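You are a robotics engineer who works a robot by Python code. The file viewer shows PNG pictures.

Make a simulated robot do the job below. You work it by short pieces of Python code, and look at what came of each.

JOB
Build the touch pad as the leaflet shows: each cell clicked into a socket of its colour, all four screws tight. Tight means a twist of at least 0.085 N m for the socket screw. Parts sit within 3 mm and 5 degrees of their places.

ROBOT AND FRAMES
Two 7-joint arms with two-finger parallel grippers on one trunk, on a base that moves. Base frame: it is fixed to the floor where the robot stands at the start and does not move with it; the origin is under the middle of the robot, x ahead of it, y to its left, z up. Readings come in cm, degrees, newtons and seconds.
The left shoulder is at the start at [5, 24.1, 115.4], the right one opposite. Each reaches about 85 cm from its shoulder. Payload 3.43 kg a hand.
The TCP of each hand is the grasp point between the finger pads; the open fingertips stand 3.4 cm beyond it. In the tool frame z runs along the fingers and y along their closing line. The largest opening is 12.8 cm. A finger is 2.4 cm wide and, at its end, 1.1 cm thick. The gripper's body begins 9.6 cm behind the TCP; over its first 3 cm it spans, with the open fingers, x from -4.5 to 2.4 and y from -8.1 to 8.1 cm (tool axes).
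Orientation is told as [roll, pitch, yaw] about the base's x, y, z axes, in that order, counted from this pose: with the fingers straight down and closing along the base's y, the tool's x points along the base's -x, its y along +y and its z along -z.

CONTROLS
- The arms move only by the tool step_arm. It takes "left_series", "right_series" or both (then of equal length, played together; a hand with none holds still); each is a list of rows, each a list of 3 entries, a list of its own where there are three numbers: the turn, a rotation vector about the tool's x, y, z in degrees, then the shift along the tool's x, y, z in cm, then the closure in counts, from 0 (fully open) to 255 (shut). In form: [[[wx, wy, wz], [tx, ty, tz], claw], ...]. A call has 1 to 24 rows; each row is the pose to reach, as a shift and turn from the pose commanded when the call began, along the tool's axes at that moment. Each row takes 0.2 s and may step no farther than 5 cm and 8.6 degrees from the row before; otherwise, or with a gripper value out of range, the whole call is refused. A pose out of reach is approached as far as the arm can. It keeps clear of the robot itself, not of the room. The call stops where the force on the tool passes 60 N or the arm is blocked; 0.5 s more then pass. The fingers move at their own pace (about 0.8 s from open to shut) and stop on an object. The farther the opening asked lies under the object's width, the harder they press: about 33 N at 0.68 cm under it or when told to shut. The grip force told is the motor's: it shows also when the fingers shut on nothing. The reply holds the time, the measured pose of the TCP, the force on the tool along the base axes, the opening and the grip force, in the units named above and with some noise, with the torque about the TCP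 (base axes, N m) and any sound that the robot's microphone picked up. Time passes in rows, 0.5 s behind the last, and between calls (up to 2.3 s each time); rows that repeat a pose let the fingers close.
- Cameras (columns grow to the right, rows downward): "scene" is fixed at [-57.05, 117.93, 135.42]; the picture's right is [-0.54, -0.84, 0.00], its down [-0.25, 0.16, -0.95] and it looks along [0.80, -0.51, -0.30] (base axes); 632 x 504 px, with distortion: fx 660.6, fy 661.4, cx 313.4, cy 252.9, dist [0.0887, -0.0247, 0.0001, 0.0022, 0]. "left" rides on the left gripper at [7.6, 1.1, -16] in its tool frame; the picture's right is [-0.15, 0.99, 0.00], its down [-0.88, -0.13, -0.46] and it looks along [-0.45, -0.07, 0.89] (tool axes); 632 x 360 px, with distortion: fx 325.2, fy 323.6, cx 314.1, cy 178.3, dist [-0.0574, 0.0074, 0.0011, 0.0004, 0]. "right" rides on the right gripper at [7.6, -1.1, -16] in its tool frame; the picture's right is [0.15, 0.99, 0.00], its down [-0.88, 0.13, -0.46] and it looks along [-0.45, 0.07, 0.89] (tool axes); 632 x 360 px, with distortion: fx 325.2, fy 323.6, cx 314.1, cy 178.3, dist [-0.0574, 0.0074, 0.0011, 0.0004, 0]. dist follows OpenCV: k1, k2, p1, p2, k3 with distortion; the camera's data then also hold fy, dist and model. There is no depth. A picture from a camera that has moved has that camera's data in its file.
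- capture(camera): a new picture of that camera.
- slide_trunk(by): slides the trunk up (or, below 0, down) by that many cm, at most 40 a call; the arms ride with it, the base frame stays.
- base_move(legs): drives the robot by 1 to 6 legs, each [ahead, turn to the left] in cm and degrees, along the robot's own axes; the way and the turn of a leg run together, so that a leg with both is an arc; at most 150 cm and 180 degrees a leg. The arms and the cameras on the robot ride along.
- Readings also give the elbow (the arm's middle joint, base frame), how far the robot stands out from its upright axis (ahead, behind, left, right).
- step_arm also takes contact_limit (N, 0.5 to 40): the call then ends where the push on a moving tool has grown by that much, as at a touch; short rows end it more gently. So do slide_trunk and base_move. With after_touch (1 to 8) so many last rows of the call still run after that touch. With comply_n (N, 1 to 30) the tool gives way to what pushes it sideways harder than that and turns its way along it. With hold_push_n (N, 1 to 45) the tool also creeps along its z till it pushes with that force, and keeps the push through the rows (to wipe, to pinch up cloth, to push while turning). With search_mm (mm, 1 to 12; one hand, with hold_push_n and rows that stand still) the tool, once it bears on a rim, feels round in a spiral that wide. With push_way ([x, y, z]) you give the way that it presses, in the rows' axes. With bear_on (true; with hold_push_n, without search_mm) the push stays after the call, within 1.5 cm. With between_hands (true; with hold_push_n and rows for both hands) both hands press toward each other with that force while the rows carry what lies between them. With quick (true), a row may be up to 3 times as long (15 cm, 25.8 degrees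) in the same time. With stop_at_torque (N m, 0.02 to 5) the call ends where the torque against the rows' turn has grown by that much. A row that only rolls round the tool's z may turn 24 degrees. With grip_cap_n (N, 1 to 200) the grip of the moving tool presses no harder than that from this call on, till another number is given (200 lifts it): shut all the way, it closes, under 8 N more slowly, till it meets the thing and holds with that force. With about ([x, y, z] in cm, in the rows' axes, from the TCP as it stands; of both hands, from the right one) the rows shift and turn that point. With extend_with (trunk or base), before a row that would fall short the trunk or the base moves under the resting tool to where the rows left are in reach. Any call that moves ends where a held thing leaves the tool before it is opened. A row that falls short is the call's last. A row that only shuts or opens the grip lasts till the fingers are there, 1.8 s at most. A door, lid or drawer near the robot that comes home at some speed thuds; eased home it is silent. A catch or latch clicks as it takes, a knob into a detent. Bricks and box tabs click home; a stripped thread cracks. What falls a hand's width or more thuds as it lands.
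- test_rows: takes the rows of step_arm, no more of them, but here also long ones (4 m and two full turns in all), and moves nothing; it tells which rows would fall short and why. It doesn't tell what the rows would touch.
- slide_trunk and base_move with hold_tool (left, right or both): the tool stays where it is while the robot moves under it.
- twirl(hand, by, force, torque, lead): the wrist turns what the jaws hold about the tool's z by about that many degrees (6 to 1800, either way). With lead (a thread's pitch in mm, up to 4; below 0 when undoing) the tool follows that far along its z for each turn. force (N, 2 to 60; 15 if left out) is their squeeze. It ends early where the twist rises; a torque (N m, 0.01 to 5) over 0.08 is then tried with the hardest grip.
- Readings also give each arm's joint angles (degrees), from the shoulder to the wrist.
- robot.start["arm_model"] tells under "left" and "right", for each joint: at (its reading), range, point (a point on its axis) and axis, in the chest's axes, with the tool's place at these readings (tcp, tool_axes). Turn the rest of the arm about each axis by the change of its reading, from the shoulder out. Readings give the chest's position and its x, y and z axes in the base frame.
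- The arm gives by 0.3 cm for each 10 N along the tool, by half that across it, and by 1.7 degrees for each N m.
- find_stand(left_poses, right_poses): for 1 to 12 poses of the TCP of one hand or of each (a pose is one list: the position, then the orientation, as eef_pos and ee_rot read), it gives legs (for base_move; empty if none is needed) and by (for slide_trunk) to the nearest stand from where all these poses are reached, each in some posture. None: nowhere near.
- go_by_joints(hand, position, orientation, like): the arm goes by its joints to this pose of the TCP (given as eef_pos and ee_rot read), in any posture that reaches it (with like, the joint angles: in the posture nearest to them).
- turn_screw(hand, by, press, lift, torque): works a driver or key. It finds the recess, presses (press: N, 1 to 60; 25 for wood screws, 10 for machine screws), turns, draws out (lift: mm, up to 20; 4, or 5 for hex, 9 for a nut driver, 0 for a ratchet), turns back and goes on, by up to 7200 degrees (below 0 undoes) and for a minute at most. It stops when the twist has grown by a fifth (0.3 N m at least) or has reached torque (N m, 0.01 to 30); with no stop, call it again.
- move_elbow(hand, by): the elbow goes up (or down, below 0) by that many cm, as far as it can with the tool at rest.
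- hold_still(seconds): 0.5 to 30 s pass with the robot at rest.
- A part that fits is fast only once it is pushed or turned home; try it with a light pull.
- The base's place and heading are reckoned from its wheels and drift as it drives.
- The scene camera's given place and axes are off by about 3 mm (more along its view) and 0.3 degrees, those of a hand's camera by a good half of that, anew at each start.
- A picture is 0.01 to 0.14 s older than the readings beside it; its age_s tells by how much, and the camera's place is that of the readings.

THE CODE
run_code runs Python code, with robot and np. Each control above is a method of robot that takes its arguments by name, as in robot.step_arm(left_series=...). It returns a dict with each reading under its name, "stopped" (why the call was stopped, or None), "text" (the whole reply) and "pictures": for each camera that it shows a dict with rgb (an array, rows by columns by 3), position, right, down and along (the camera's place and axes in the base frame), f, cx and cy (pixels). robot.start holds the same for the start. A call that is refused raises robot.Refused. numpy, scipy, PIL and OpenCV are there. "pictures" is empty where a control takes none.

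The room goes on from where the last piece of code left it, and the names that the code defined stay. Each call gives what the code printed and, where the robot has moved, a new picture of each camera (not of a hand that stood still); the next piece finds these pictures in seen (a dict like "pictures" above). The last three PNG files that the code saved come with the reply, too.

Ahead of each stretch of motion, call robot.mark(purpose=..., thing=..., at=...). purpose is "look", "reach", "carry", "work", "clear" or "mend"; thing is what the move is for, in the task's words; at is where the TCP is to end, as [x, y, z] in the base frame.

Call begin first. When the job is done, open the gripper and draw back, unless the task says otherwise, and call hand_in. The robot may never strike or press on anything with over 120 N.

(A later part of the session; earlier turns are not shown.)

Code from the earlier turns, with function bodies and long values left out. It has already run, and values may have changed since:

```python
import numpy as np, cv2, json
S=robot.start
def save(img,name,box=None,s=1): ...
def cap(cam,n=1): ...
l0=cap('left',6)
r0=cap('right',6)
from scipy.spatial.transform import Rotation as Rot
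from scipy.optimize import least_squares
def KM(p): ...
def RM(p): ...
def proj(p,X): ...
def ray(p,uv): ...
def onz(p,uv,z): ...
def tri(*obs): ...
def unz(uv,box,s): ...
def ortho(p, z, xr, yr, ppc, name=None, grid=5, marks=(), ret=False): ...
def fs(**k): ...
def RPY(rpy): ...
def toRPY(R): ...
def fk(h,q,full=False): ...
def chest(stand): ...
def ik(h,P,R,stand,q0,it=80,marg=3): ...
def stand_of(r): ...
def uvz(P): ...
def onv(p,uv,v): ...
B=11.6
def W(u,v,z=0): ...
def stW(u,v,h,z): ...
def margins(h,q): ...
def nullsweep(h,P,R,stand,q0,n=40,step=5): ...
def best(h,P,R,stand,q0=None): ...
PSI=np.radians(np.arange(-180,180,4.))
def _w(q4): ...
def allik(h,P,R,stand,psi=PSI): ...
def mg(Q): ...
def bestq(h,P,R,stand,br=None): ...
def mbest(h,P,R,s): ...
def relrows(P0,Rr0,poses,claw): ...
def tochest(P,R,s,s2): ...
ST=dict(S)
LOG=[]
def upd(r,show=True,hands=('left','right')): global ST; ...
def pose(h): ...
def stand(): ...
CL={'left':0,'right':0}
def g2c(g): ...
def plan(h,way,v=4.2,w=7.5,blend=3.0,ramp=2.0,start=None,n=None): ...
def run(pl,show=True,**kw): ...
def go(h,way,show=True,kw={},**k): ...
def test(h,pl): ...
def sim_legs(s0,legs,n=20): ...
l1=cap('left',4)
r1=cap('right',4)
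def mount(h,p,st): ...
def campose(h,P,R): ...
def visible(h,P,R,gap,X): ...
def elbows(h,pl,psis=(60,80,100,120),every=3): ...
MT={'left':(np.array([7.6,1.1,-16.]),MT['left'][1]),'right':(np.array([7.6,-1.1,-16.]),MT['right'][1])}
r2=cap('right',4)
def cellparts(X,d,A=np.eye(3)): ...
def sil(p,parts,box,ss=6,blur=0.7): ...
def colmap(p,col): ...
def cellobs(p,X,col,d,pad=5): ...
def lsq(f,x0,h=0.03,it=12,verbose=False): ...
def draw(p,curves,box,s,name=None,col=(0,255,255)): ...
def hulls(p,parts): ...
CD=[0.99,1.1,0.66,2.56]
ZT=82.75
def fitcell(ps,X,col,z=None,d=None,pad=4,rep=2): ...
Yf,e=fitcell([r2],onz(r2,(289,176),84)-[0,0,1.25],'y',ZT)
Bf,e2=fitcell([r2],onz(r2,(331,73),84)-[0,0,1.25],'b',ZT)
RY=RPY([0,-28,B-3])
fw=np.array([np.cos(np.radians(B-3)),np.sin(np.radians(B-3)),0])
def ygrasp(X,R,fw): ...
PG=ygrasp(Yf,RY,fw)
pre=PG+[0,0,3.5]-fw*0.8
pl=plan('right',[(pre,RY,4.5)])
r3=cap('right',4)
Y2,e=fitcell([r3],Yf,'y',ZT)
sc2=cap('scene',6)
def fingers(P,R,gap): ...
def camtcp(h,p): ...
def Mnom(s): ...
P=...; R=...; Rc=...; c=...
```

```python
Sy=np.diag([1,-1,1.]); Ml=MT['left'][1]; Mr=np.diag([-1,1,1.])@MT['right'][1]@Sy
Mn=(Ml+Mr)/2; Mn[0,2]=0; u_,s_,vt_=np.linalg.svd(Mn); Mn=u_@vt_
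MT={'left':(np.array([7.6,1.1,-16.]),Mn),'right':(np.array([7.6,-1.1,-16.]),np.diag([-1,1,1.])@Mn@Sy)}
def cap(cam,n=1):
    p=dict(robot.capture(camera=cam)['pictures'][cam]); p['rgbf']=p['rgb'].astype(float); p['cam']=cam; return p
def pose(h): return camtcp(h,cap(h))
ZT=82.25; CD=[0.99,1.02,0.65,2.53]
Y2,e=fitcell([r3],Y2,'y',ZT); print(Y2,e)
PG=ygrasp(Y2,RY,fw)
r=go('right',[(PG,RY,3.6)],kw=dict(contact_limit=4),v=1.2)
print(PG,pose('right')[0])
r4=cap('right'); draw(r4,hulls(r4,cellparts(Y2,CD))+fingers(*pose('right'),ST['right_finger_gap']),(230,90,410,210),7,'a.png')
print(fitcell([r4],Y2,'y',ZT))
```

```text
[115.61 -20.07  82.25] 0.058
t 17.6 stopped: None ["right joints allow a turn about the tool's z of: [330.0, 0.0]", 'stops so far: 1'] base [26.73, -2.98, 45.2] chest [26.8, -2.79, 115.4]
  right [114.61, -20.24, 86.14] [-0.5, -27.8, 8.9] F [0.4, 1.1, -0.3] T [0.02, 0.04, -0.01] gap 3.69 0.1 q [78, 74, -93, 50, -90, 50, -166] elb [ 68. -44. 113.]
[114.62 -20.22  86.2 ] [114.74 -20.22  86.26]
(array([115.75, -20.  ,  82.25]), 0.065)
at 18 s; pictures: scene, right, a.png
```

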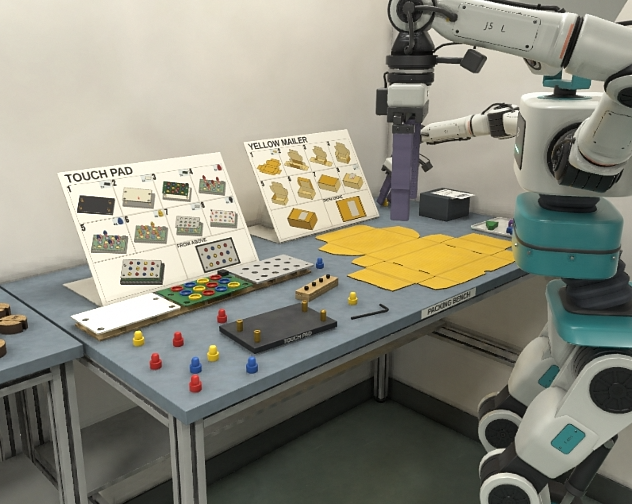

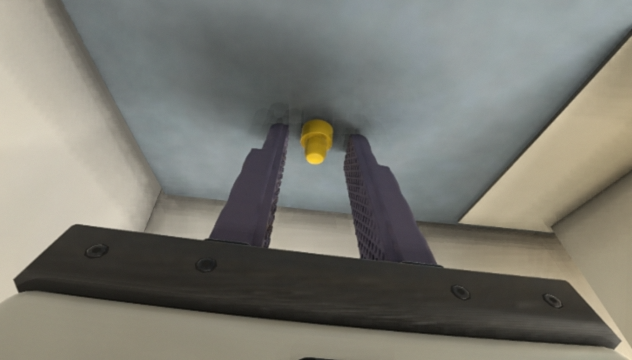

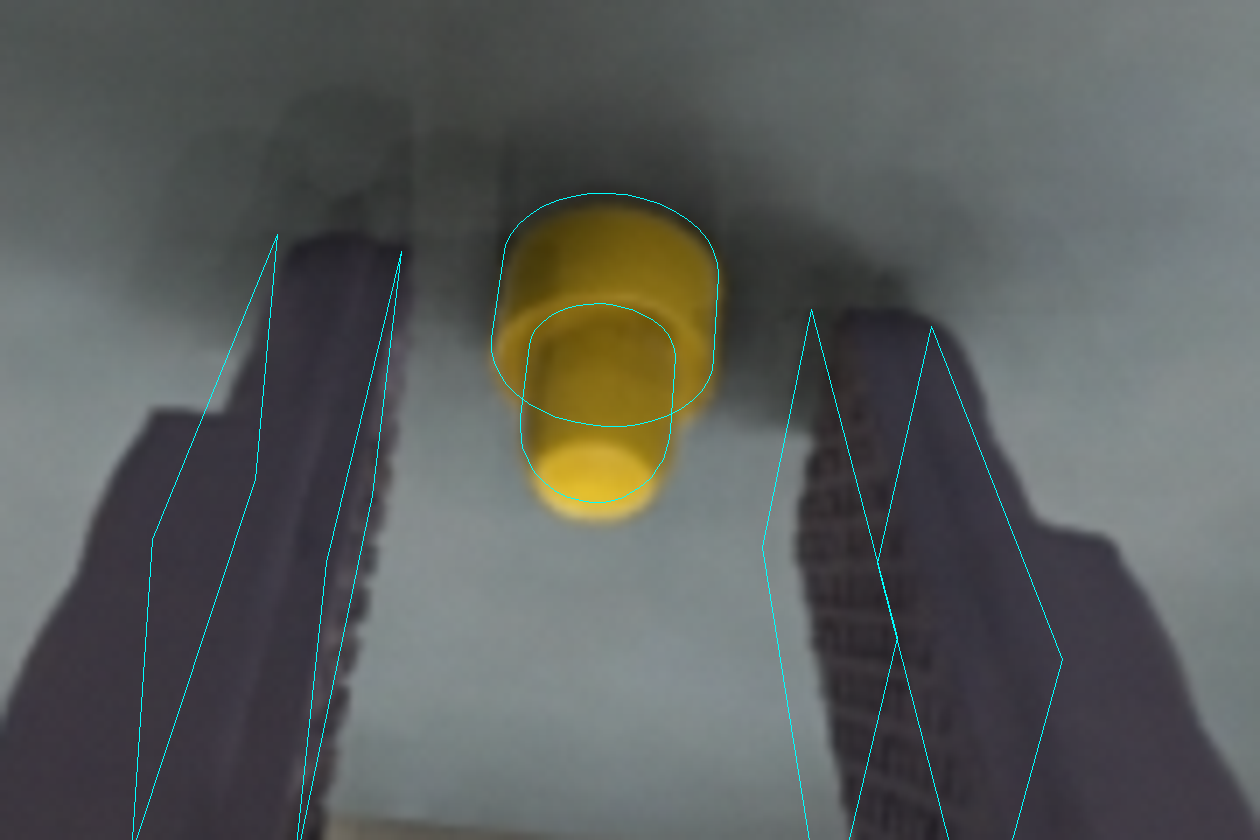

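```python
def grip(h,gap=0,cap_n=None,n=1,show=True):
    kw={} if cap_n is None else dict(grip_cap_n=cap_n)
    c=int(round(g2c(gap))); r=robot.step_arm(**{h+'_series':[[[0,0,0],[0,0,0],c]]*n},**kw); CL[h]=c; return upd(r,show,(h,))
r=grip('right',0,20)
r5=cap('right'); save(r5['rgb'],'a.png',(230,90,410,210),6)
print(pose('right')[0],toRPY(pose('right')[1]))
```

```text
t 18.8 stopped: None ["right joints allow a turn about the tool's z of: [330.0, 0.0]", 'stops so far: 1'] base [26.73, -2.98, 45.2] chest [26.8, -2.79, 115.4]
  right [114.61, -20.23, 86.14] [-0.5, -27.8, 8.9] F [-0.2, 0.3, 0.5] T [-0.01, -0.02, 0.0] gap 1.82 15.3 q [78, 74, -93, 50, -90, 50, -166] elb [ 68. -44. 113.]
[114.74 -20.21  86.26] [ -0.41 -27.87   8.84]
at 19 s; pictures: scene, right, a.png
```

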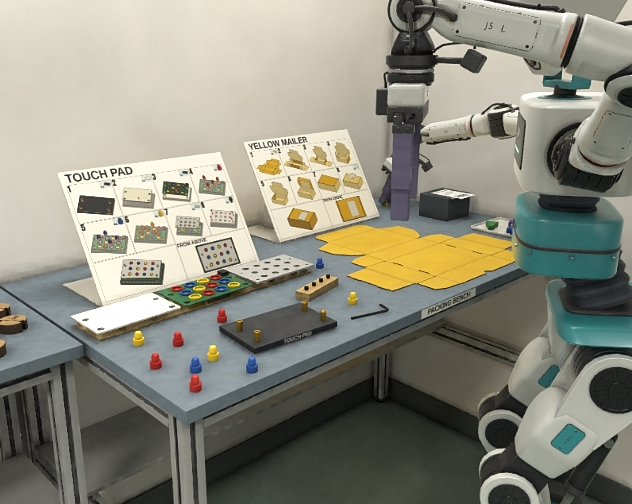

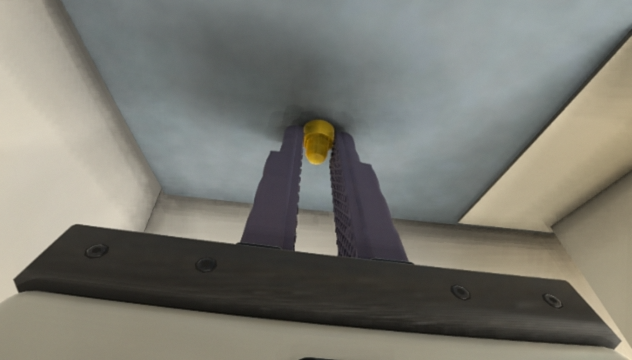

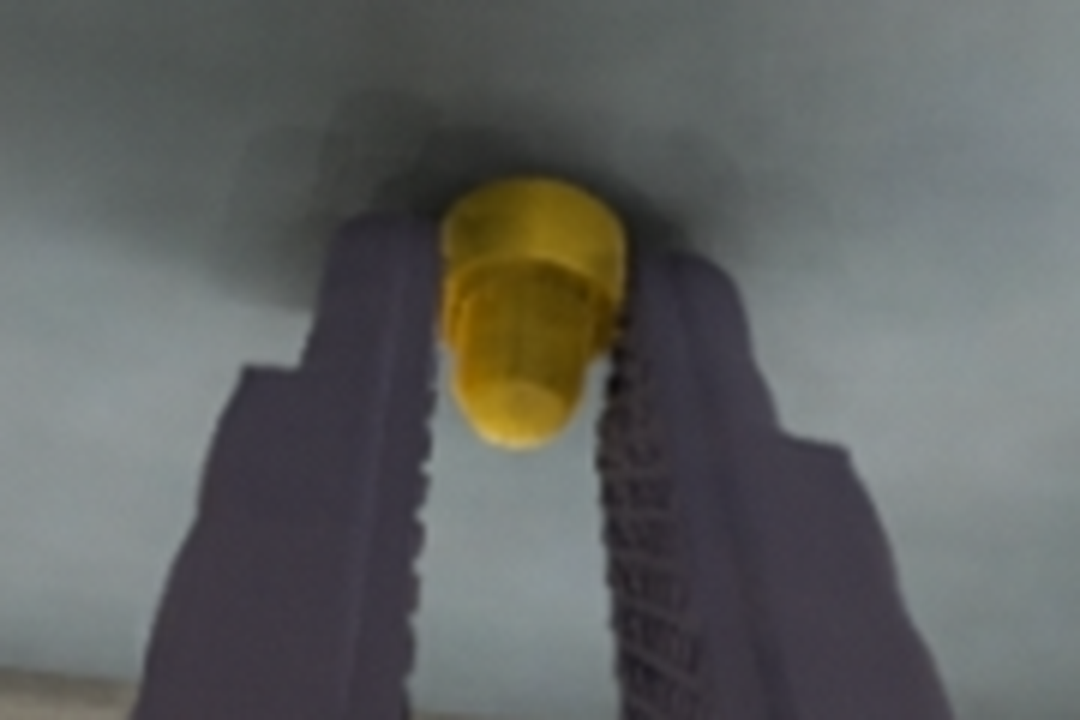

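```python
P,R=pose('right'); heldY=R.T@(np.array([115.75,-19.9,ZT])-P); Rg=R.copy()
Rz=lambda a:Rot.from_euler('z',a,degrees=True).as_matrix()
RD=Rz(58)@Rg; XD=W(58.5,22,ZT); PD=XD-RD@heldY
way=[(P+[-0.5,0,5],Rg),(W(99,-40,97),RPY([0,-10,B+2])),(W(90,-12,96),RPY([0,-14,B+22])),(PD+[2,-3,6],RD),(PD+[0,0,1.6],RD)]
pl=plan('right',way,blend=5); elbows('right',pl); test('right',pl); print(len(pl[0]))
robot.mark(purpose='carry',thing='far yellow cell',at=PD.tolist())
r=run({'right':pl})
r6=cap('right')
```

```text
[108. -43.  87.] (array([11., 48., 48., 47.]), 50, [(-43, 117), (-44, 114), (-44, 110), (-43, 106)])
[102. -41.  95.] (array([-20.,  15.,  33.,  24.]), 61, [(-45, 123), (-46, 119), (-46, 114), (-45, 110)])
[ 96. -32.  97.] (array([-25.,   4.,  25.,  12.]), 80, [(-44, 127), (-47, 121), (-47, 115), (-45, 109)])
[ 93. -20.  96.] (array([-13.,  20.,  25.,  11.]), 93, [(-42, 128), (-44, 121), (-44, 114), (-41, 107)])
[ 87. -10.  96.] (array([ 0., 32., 25., 10.]), 103, [(-37, 128), (-40, 121), (-40, 113), (-37, 106)])
[79. -1. 95.] (array([11., 27., 26., 10.]), 117, [(-33, 129), (-35, 121), (-35, 112), (-33, 104)])
[70.  8. 94.] (array([22., 22., 22., 10.]), 122, [(-25, 128), (-27, 120), (-27, 111), (-25, 102)])
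[61. 16. 92.] (array([26., 26., 24., 11.]), 118, [(-15, 127), (-16, 119), (-17, 110), (-16, 102)])
[58. 21. 88.] (array([25., 31., 29., 18.]), 108, [(-8, 124), (-10, 116), (-12, 108), (-12, 100)])
test: every row is in reach
25
t 24.8 stopped: None ["right joints allow a turn about the tool's z of: [310.0, -90.0]", 'stops so far: 1'] base [26.73, -2.98, 45.2] chest [26.9, -2.88, 114.97]
  right [52.77, 32.31, 88.05] [-0.2, -28.1, 66.7] F [0.6, -0.2, -0.2] T [0.01, -0.03, 0.03] gap 1.83 19.3 q [87, 9, -98, 109, -124, 78, -97] elb [ 71. -11. 113.]
at 25 s; pictures: scene, right
```

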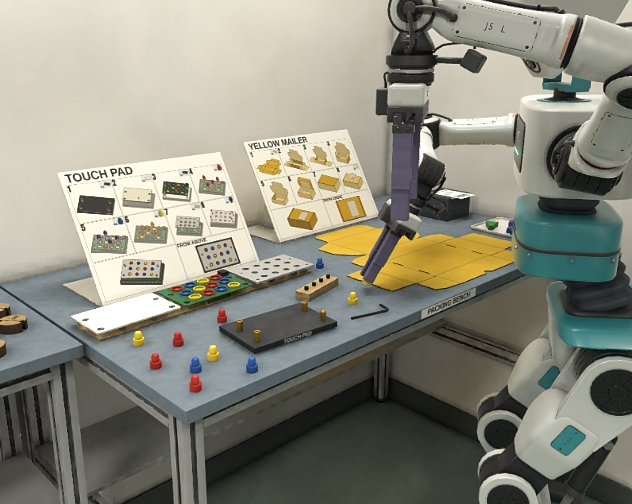

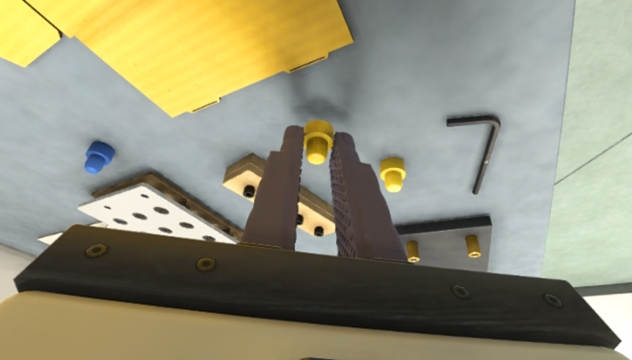

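```python
P,R=pose('right'); print(P,toRPY(R),PD)
r=go('right',[(P+[0,0,-2.8],RD)],kw=dict(contact_limit=2.5),v=0.25,ramp=1)
P,R=pose('right'); print(P,toRPY(R),P+R@heldY)
r7=cap('right'); save(r7['rgb'],'a.png',(230,90,410,210),6)
```

```text
[52.84 32.27 87.99] [ -0.19 -28.16  66.71] [52.61 32.29 86.26]
t 27.5 stopped: stopped in row 11 (right hand): the force on the tool changed by as much as was asked; the commanded pose now lies on the row's line, as far along as the tool got ["right joints allow a turn about the tool's z of: [300.0, -100.0]", 'stops so far: 1', "stopped in row 11 (right hand): the force on the tool changed by as much as was asked; the commanded pose now lies on the row's line, as far along as the tool got"] base [26.73, -2.98, 45.2] chest [26.9, -2.89, 114.97]
  right [52.71, 32.36, 86.29] [-0.2, -28.1, 66.7] F [-0.8, 1.0, 1.1] T [0.0, 0.03, 0.0] gap 1.83 19.6 q [85, 9, -100, 108, -126, 77, -96] elb [ 70. -11. 112.]
[52.84 32.39 86.19] [ -0.19 -28.11  66.74] [53.11 33.43 82.19]
at 27 s; pictures: scene, right, a.png
```

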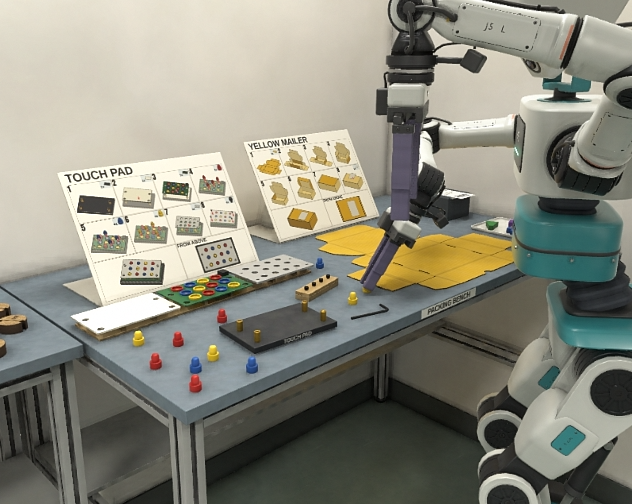

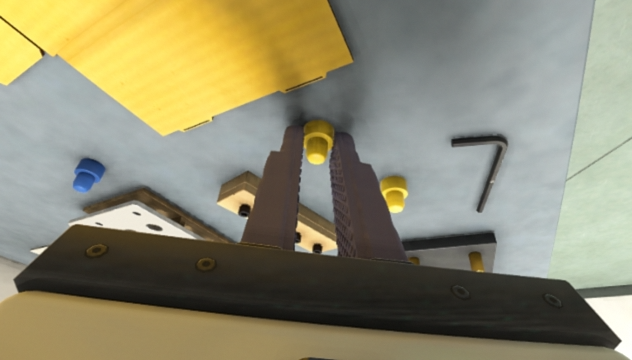

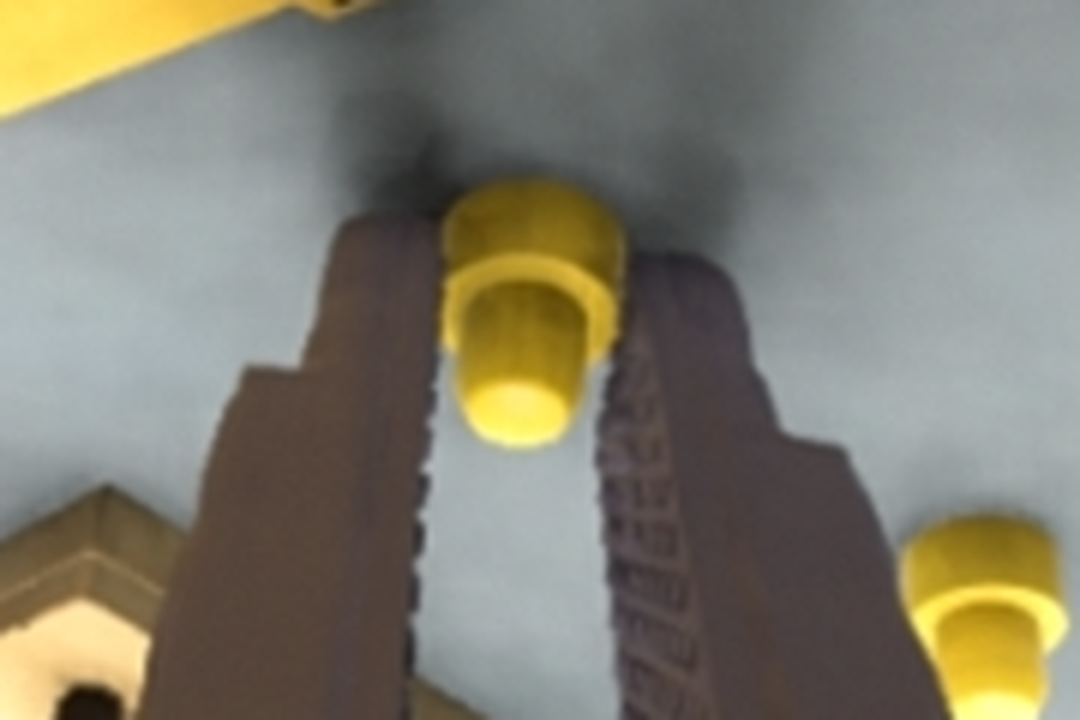

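```python
YD=P+R@heldY
robot.mark(purpose='clear',thing='far yellow cell',at=(P+[0,0,5]).tolist())
grip('right',3.6,show=False)
Bf,e=fitcell([r2],Bf,'b',ZT); print(Bf,uvz(Bf))
RBl=RPY([0,0,B+22]); PBl=Bf+[0,0,4.65]
way=[(P+[0,-0.8,5.5],R),(W(88,-8,96.5),RPY([0,-8,B+35])),(W(98,-33,96.5),RBl),(PBl+[0.3,0.3,8],RBl),(PBl+[0,0,3.6],RBl)]
pl=plan('right',way,blend=4); elbows('right',pl); test('right',pl)
robot.mark(purpose='reach',thing='far blue cell',at=PBl.tolist())
r=run({'right':pl})
r8=cap('right'); print(fitcell([r8],Bf,'b',ZT),pose('right')[0],PBl)
```

```text
[103.7  -19.25  82.25] [ 97.72 -39.71  82.25]
[58. 20. 90.] (array([28., 33., 27., 15.]), 110, [(-10, 125), (-11, 117), (-12, 109), (-12, 101)])
[66. 13. 93.] (array([28., 28., 25., 10.]), 116, [(-19, 127), (-21, 119), (-21, 110), (-19, 102)])
[75.  5. 94.] (array([19., 30., 25.,  9.]), 114, [(-28, 128), (-30, 120), (-30, 112), (-27, 104)])
[83. -4. 96.] (array([10., 38., 22.,  7.]), 102, [(-33, 128), (-35, 121), (-35, 113), (-32, 106)])
[ 90. -13.  96.] (array([ 1., 32., 19.,  5.]), 89, [(-37, 127), (-39, 121), (-39, 114), (-37, 108)])
[ 95. -25.  97.] (array([-7., 25., 17.,  5.]), 76, [(-40, 126), (-42, 121), (-42, 115), (-40, 109)])
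[ 98. -36.  96.] (array([-6., 26., 16.,  7.]), 55, [(-41, 123), (-43, 119), (-43, 115), (-41, 111)])
[ 98. -40.  90.] (array([-2., 30., 21., 13.]), 54, [(-43, 121), (-44, 117), (-44, 112), (-43, 109)])
test: right hand would fall short: row 19, 20, 21, 22, 23 (row 19: joint 7 at its end (1 is at the shoulder); short by 3.2 cm and 1.0 degrees; another posture of the arm reaches the last pose; with extend_with the robot looks for a place from which the rows are in reach)
t 32.3 stopped: None ['right hand out of reach, approached as far as the arm can: row 19 (row 19: joint 7 at its end (1 is at the shoulder); short by 3.5 cm and 2.0 degrees)', "right joints allow a turn about the tool's z of: [340.0, 0.0]", 'stops so far: 1'] base [26.73, -2.98, 45.2] chest [26.9, -2.88, 114.92]
  right [99.76, -9.16, 96.87] [-0.2, -1.2, 35.4] F [0.0, -0.7, 0.6] T [-0.04, 0.01, -0.01] gap 3.61 0.1 q [99, 72, -92, 69, -90, 96, -172] elb [ 69. -43. 117.]
(array([103.58, -19.3 ,  82.25]), 0.052) [99.91 -9.3  96.84] [103.7  -19.25  86.9 ]
at 32 s; pictures: scene, right
```

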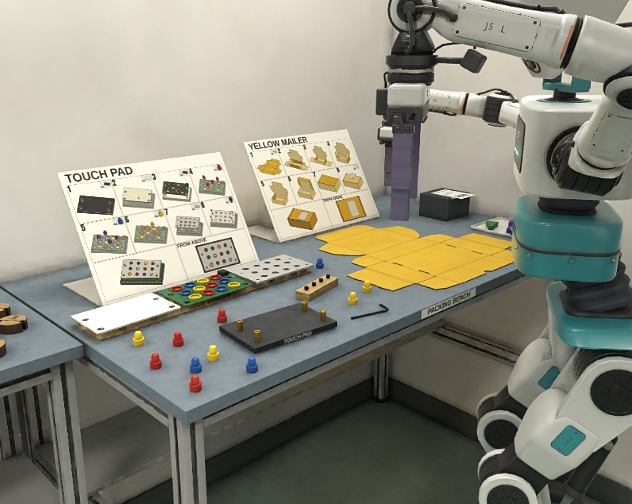

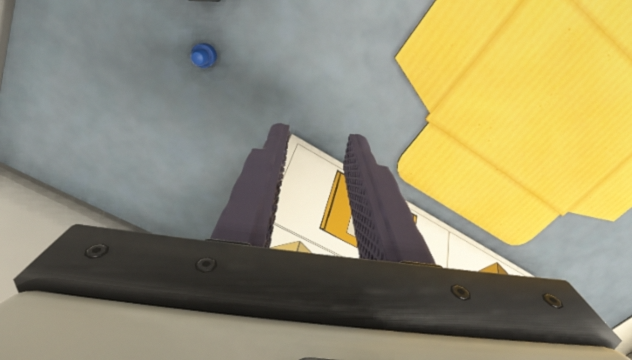

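```python
print(robot.test_rows(right_series=[[[0,0,0],[0,0,0],CL['right']]])['text'])
def test(h,pl,quiet=False):
    ps,cl=pl; idx=np.unique(np.linspace(0,len(ps)-1,min(24,len(ps))).round().astype(int))
    r=robot.test_rows(**{h+'_series':relrows(*pose(h),[ps[i] for i in idx],[cl[i] for i in idx])})
    ok='every row is in reach' in r['text']
    if not(ok and quiet): print('test',h,r['text'][:600])
    return ok
def track(h,pl,every=2,psi=None):
    """predict joints in the present branch at about the present swivel"""
    q=np.array(ST[h+'_joint angles']); Q,E=allik(h,*pose(h),stand()); D=np.linalg.norm(Q-q,axis=-1); b,i=np.unravel_index(np.argmin(D),D.shape)
    ps=np.degrees(PSI[i]) if psi is None else psi
    print('branch',b,'psi',ps)
    for P,R in pl[0][::-every][::-1]:
        Q,E=allik(h,P,R,stand(),np.radians([ps]))
        print(np.round(uvz(P)),None if Q is None else (np.round(Q[b,0]),round(mg(Q[b,0])),np.round(uvz(E[0]))))
RBl=RPY([0,0,B-14]); Bf=np.array([103.62,-19.28,ZT]); PBl=Bf+[0,0,4.65]
P,R=pose('right')
pl=plan('right',[(W(97.3,-33,96.8),RPY([0,0,B+2])),(PBl+[0.2,0.3,8],RBl),(PBl+[0,0,3.6],RBl)],blend=3); track('right',pl); test('right',pl)
```

```text
every row is in reach
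branch 1 psi 92.0
[ 96. -29.  97.] (array([ 102.,   71.,  -97.,   68.,  -88.,   95., -172.]), 0, array([ 69., -43., 117.]))
[ 97. -31.  97.] (array([ 102.,   71.,  -97.,   64.,  -89.,   95., -165.]), 7, array([ 69., -43., 117.]))
[ 97. -35.  96.] (array([ 101.,   72.,  -97.,   59.,  -89.,   95., -157.]), 15, array([ 69., -43., 117.]))
[ 98. -39.  94.] (array([  95.,   74.,  -92.,   53.,  -91.,   93., -153.]), 19, array([ 68., -44., 116.]))
[ 98. -40.  90.] (array([  84.,   75.,  -83.,   54.,  -92.,   90., -153.]), 19, array([ 68., -44., 114.]))
test right every row is in reach
at 32 s; pictures: scene
```

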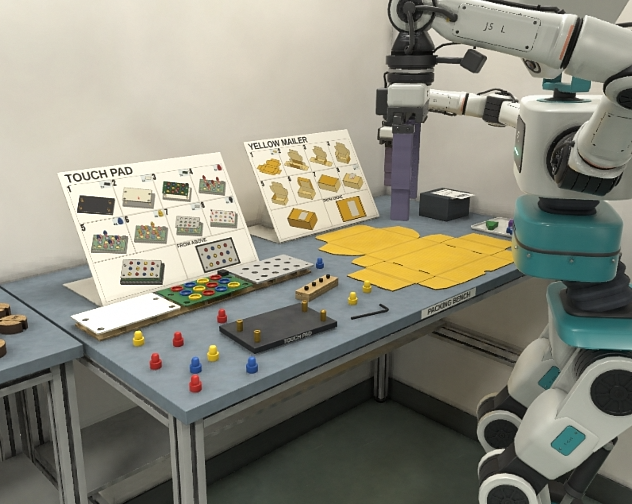

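```python
r=run({'right':pl})
r9=cap('right'); Bf2,e=fitcell([r9],Bf,'b',ZT); P,R=pose('right'); print(Bf2,e,P,toRPY(R),R.T@(Bf2-P))
# where the held yellow cell's axis stood in the tool frame (mount check)
Pg,Rgg=camtcp('right',r5); print(Rgg.T@(fitcell([r5],[115.75,-19.9,ZT],'y',ZT)[0]-Pg))
draw(r9,hulls(r9,cellparts(Bf2,CD))+fingers(P,R,ST['right_finger_gap']),(230,60,410,210),6,'a.png')
```

```text
t 34.6 stopped: None ["right joints allow a turn about the tool's z of: [320.0, -20.0]", 'stops so far: 1'] base [26.73, -2.98, 45.2] chest [26.9, -2.88, 114.92]
  right [103.59, -18.97, 90.54] [-0.3, 0.0, -2.2] F [0.4, 0.7, 0.6] T [-0.02, -0.04, 0.01] gap 3.61 0.1 q [90, 74, -92, 54, -89, 89, -153] elb [ 68. -44. 115.]
[103.72 -19.29  82.25] 0.061 [103.85 -19.1   90.54] [-0.34 -0.13 -2.35] [ 0.14 -0.15  8.29]
[0.98 0.18 4.02]
at 35 s; pictures: scene, right, a.png
```

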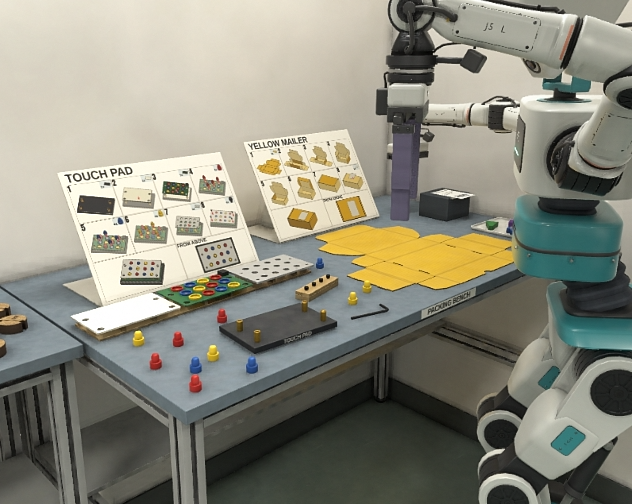

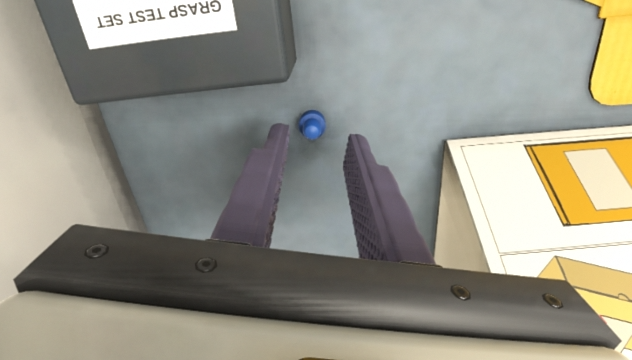

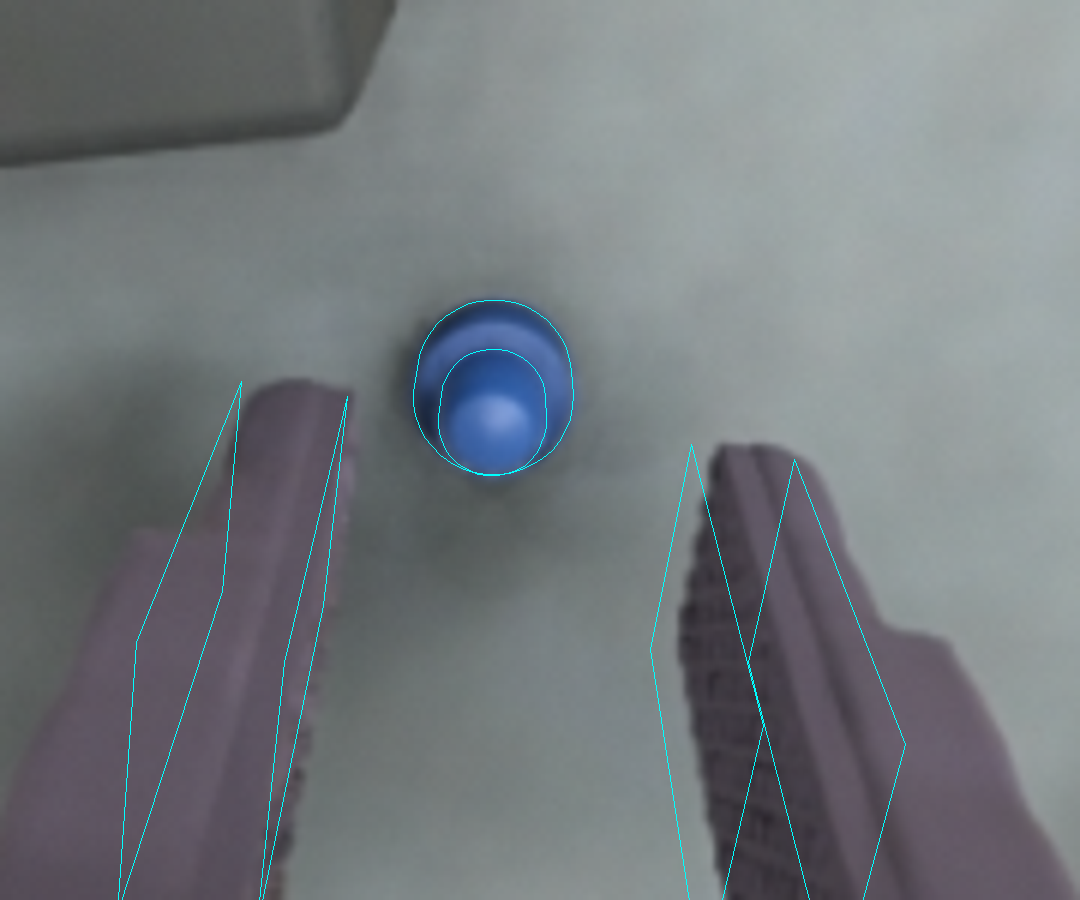

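```python
OFF={'right':np.array([0,0.18,0]),'left':np.array([0,0,0.])}
PBl=Bf2+[0,0,4.6]-RBl@OFF['right']
r=go('right',[(PBl,RBl,2.8)],v=1.5,show=False)
r=grip('right',0,200)
r10=cap('right'); P,R=pose('right'); print(P,toRPY(R)); X,e=fitcell([r10],Bf2,'b',ZT); print(R.T@(X-P),e)
draw(r10,hulls(r10,cellparts(X,CD))+fingers(P,R,ST['right_finger_gap']),(250,90,390,210),8,'a.png')
```

```text
t 36.8 stopped: None ["right joints allow a turn about the tool's z of: [320.0, -20.0]", 'stops so far: 1'] base [26.73, -2.98, 45.2] chest [26.9, -2.88, 114.92]
  right [103.45, -19.22, 86.82] [0.2, 0.1, -2.2] F [0.0, -0.3, 0.2] T [-0.01, -0.01, -0.01] gap 1.21 32.9 q [85, 75, -93, 54, -86, 83, -154] elb [ 68. -44. 114.]
[103.63 -19.32  86.87] [ 0.26  0.11 -2.3 ]
[-0.13  0.29  4.62] 0.33
at 37 s; pictures: scene, right, a.png
```

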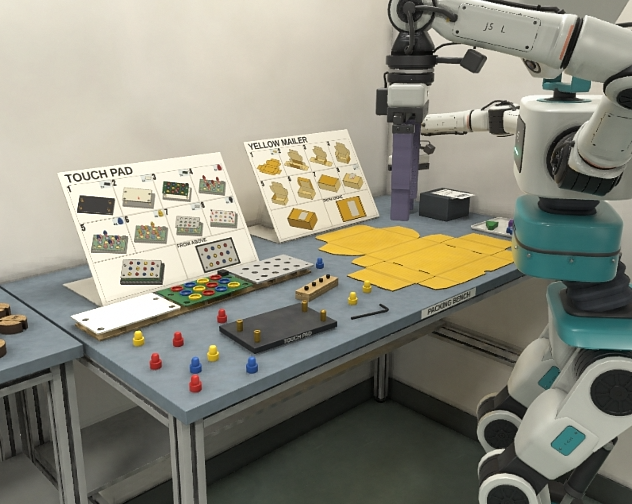

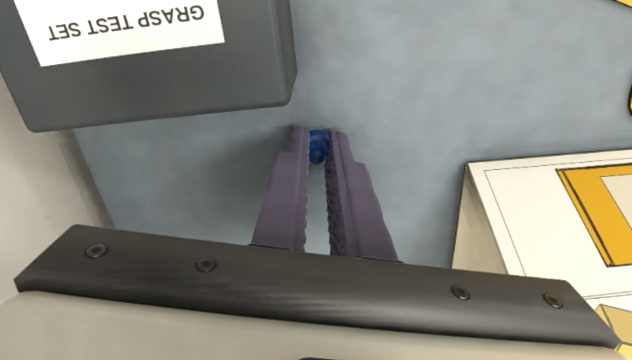

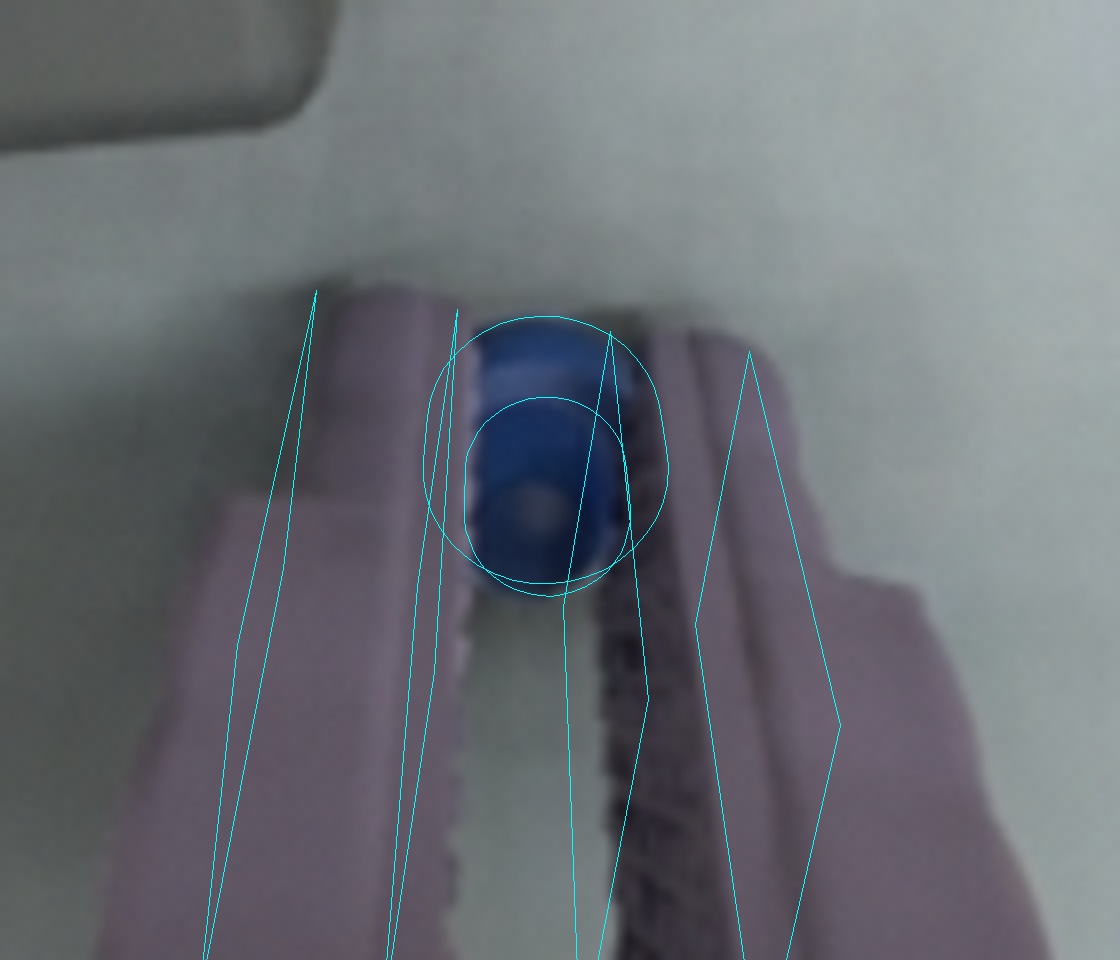

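```python
heldB=np.array([-0.13,0.29,4.62])
c,Rc=chest(stand()); PW=Rc@np.array([36,-14,0])+c; PW[2]=100
way=[(P+[0.3,0.5,8.5],RBl),(W(94,-25,98),RPY([0,0,B-5])),(W(82,-5,99.5),RPY([0,0,B+12])),(PW,RPY([0,0,45.2]))]
pl=plan('right',way,blend=5); track('right',pl,3)
if test('right',pl):
    robot.mark(purpose='carry',thing='far blue cell',at=PW.tolist())
    r=run({'right':pl})
    print(ST['stands out'])
```

```text
branch 1 psi 84.0
[ 98. -39.  94.] (array([ 109.,   73., -112.,   54.,  -83.,   90., -152.]), 20, array([ 68., -44., 118.]))
[ 95. -28.  97.] (array([ 116.,   69., -116.,   71.,  -81.,   92., -140.]), 23, array([ 69., -43., 120.]))
[ 89. -17.  99.] (array([ 115.,   64., -111.,   86.,  -80.,   92., -127.]), 23, array([ 70., -40., 121.]))
[83. -7. 99.] (array([ 110.,   53., -102.,   94.,  -78.,   93., -117.]), 22, array([ 72., -35., 121.]))
[ 71.  -2. 100.] (array([ 109.,   48.,  -97.,  112.,  -76.,   92., -108.]), 23, array([ 73., -32., 122.]))
[ 64.   0. 100.] (array([ 107.,   41.,  -92.,  121.,  -74.,   92., -101.]), 23, array([ 73., -28., 122.]))
test right every row is in reach
t 40.8 stopped: None ["right joints allow a turn about the tool's z of: [300.0, -70.0]", 'stops so far: 1'] base [26.73, -2.98, 45.2] chest [26.93, -2.83, 114.65]
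  right [61.85, 12.97, 99.69] [-0.4, 0.0, 45.0] F [0.5, 0.3, 0.0] T [-0.02, -0.02, 0.01] gap 1.21 32.5 q [102, 41, -86, 121, -76, 96, -99] elb [ 74. -28. 120.]
[40.3, 28.0, 58.0, 48.8]
at 41 s; pictures: scene, right
```

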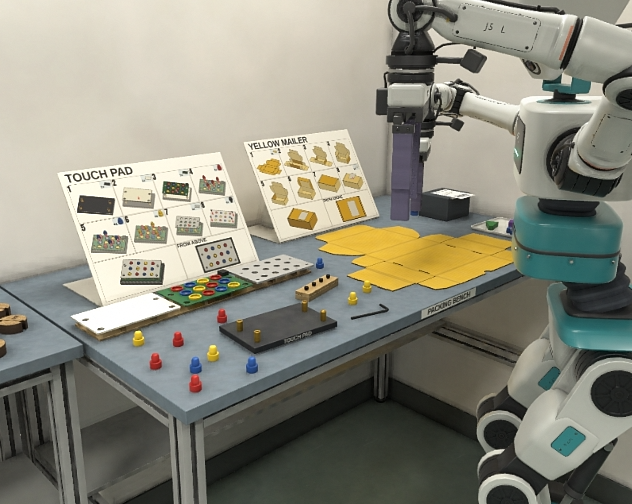

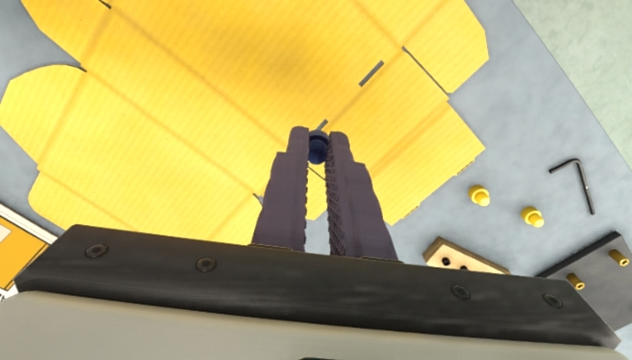

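```python
tg=stW(24.3,30.5,8,115)
s0=ST['robot x, y, heading']; h0=s0[2]-B
mk=lambda p:[[-11,24],[8,90-h0-24],[p[0],0],[p[1],8-90]]
f=lambda p:sim_legs(s0,mk(p))[-1][:2]-np.array(tg[:2])
p=least_squares(f,[33,9]).x; legs=[[round(float(a),1),round(float(b),1)] for a,b in mk(p)]; print(legs)
tr=sim_legs(s0,legs,4)
for x,y,h in tr: print(np.round(uvz(np.array([x,y,0]))[:2],1),round(h-B))
```

```text
[[-11.0, 24.0], [8.0, 32.4], [34.2, 0.0], [6.9, -82.0]]
[23.4 -9.9] 40
[ 21.4 -11.8] 46
[ 19.5 -13.9] 52
[ 17.9 -16.1] 58
[ 18.9 -14.3] 66
[ 19.6 -12.5] 74
[ 20.  -10.5] 82
[20.1 -8.5] 90
[20.1  0. ] 90
[20.1  8.6] 90
[20.1 17.1] 90
[20.1 25.7] 90
[20.5 27.4] 69
[21.3 28.9] 49
[22.7 29.9] 28
[24.3 30.5] 8
at 41 s; pictures: none, as the robot has not moved
```

```python
mk=lambda p:[[-12,16],[6,90-h0-16],[p[0],0],[p[1],8-90]]
f=lambda p:sim_legs(s0,mk(p))[-1][:2]-np.array(tg[:2])
p=least_squares(f,[33,9]).x; legs=[[round(float(a),1),round(float(b),1)] for a,b in mk(p)]; print(legs)
print([tuple(np.round(uvz(np.array([x,y,0]))[:2],1).tolist()) for x,y,h in sim_legs(s0,legs,2)])
robot.mark(purpose='reach',thing='white plate',at=[66.8,83.5,88])
r=upd(robot.base_move(legs=legs)); print(uvz(np.array(ST['chest position'])))
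```

```text
[[-12.0, 16.0], [6.0, 40.4], [34.7, 0.0], [9.4, -82.0]]
[(20.8, -12.0), (16.6, -16.2), (18.1, -13.7), (18.7, -10.7), (18.7, 6.7), (18.7, 24.0), (20.3, 28.4), (24.4, 30.6)]
t 49.5 stopped: None ['stops so far: 1'] base [17.18, 34.57, 18.8] chest [17.14, 34.58, 114.56]
  left [32.42, 92.38, 115.51] [0.0, 0.0, 18.9] F [-0.2, 0.5, -0.1] T [0.0, 0.02, 0.0] gap 12.79 0.0 q [9, 122, 5, 92, 123, -103, 4] elb [ 22.  81. 131.]
  right [55.6, 33.1, 99.68] [-0.3, -0.1, 18.6] F [0.3, 0.4, 0.4] T [0.01, 0.02, 0.0] gap 1.21 32.8 q [102, 41, -86, 121, -76, 96, -99] elb [ 58.  -8. 120.]
[ 23.74  30.43 114.56]
at 49 s; pictures: scene, right, left
```

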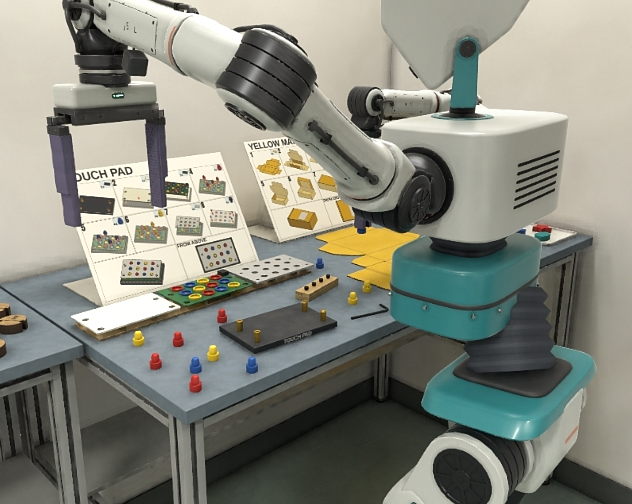

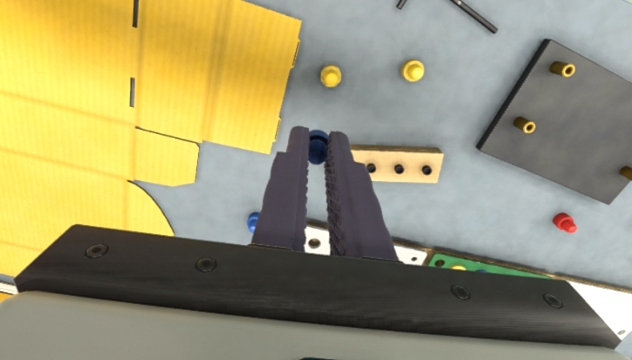

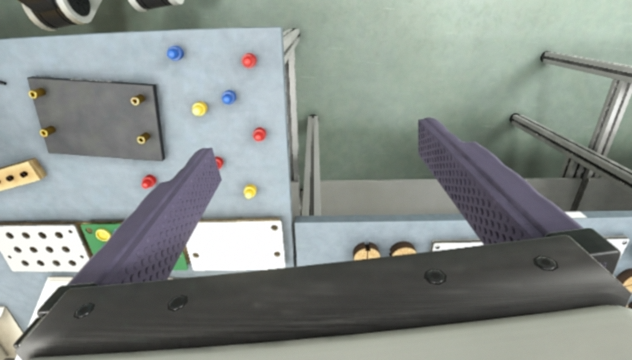

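```python
l2=cap('left'); r11=cap('right'); sc3=cap('scene')
save(l2['rgb'],'a.png',(0,20,310,290),5)
save(r11['rgb'],'b.png',(230,0,632,340),3.8)
```

```text
at 49 s; pictures: a.png, b.png
```

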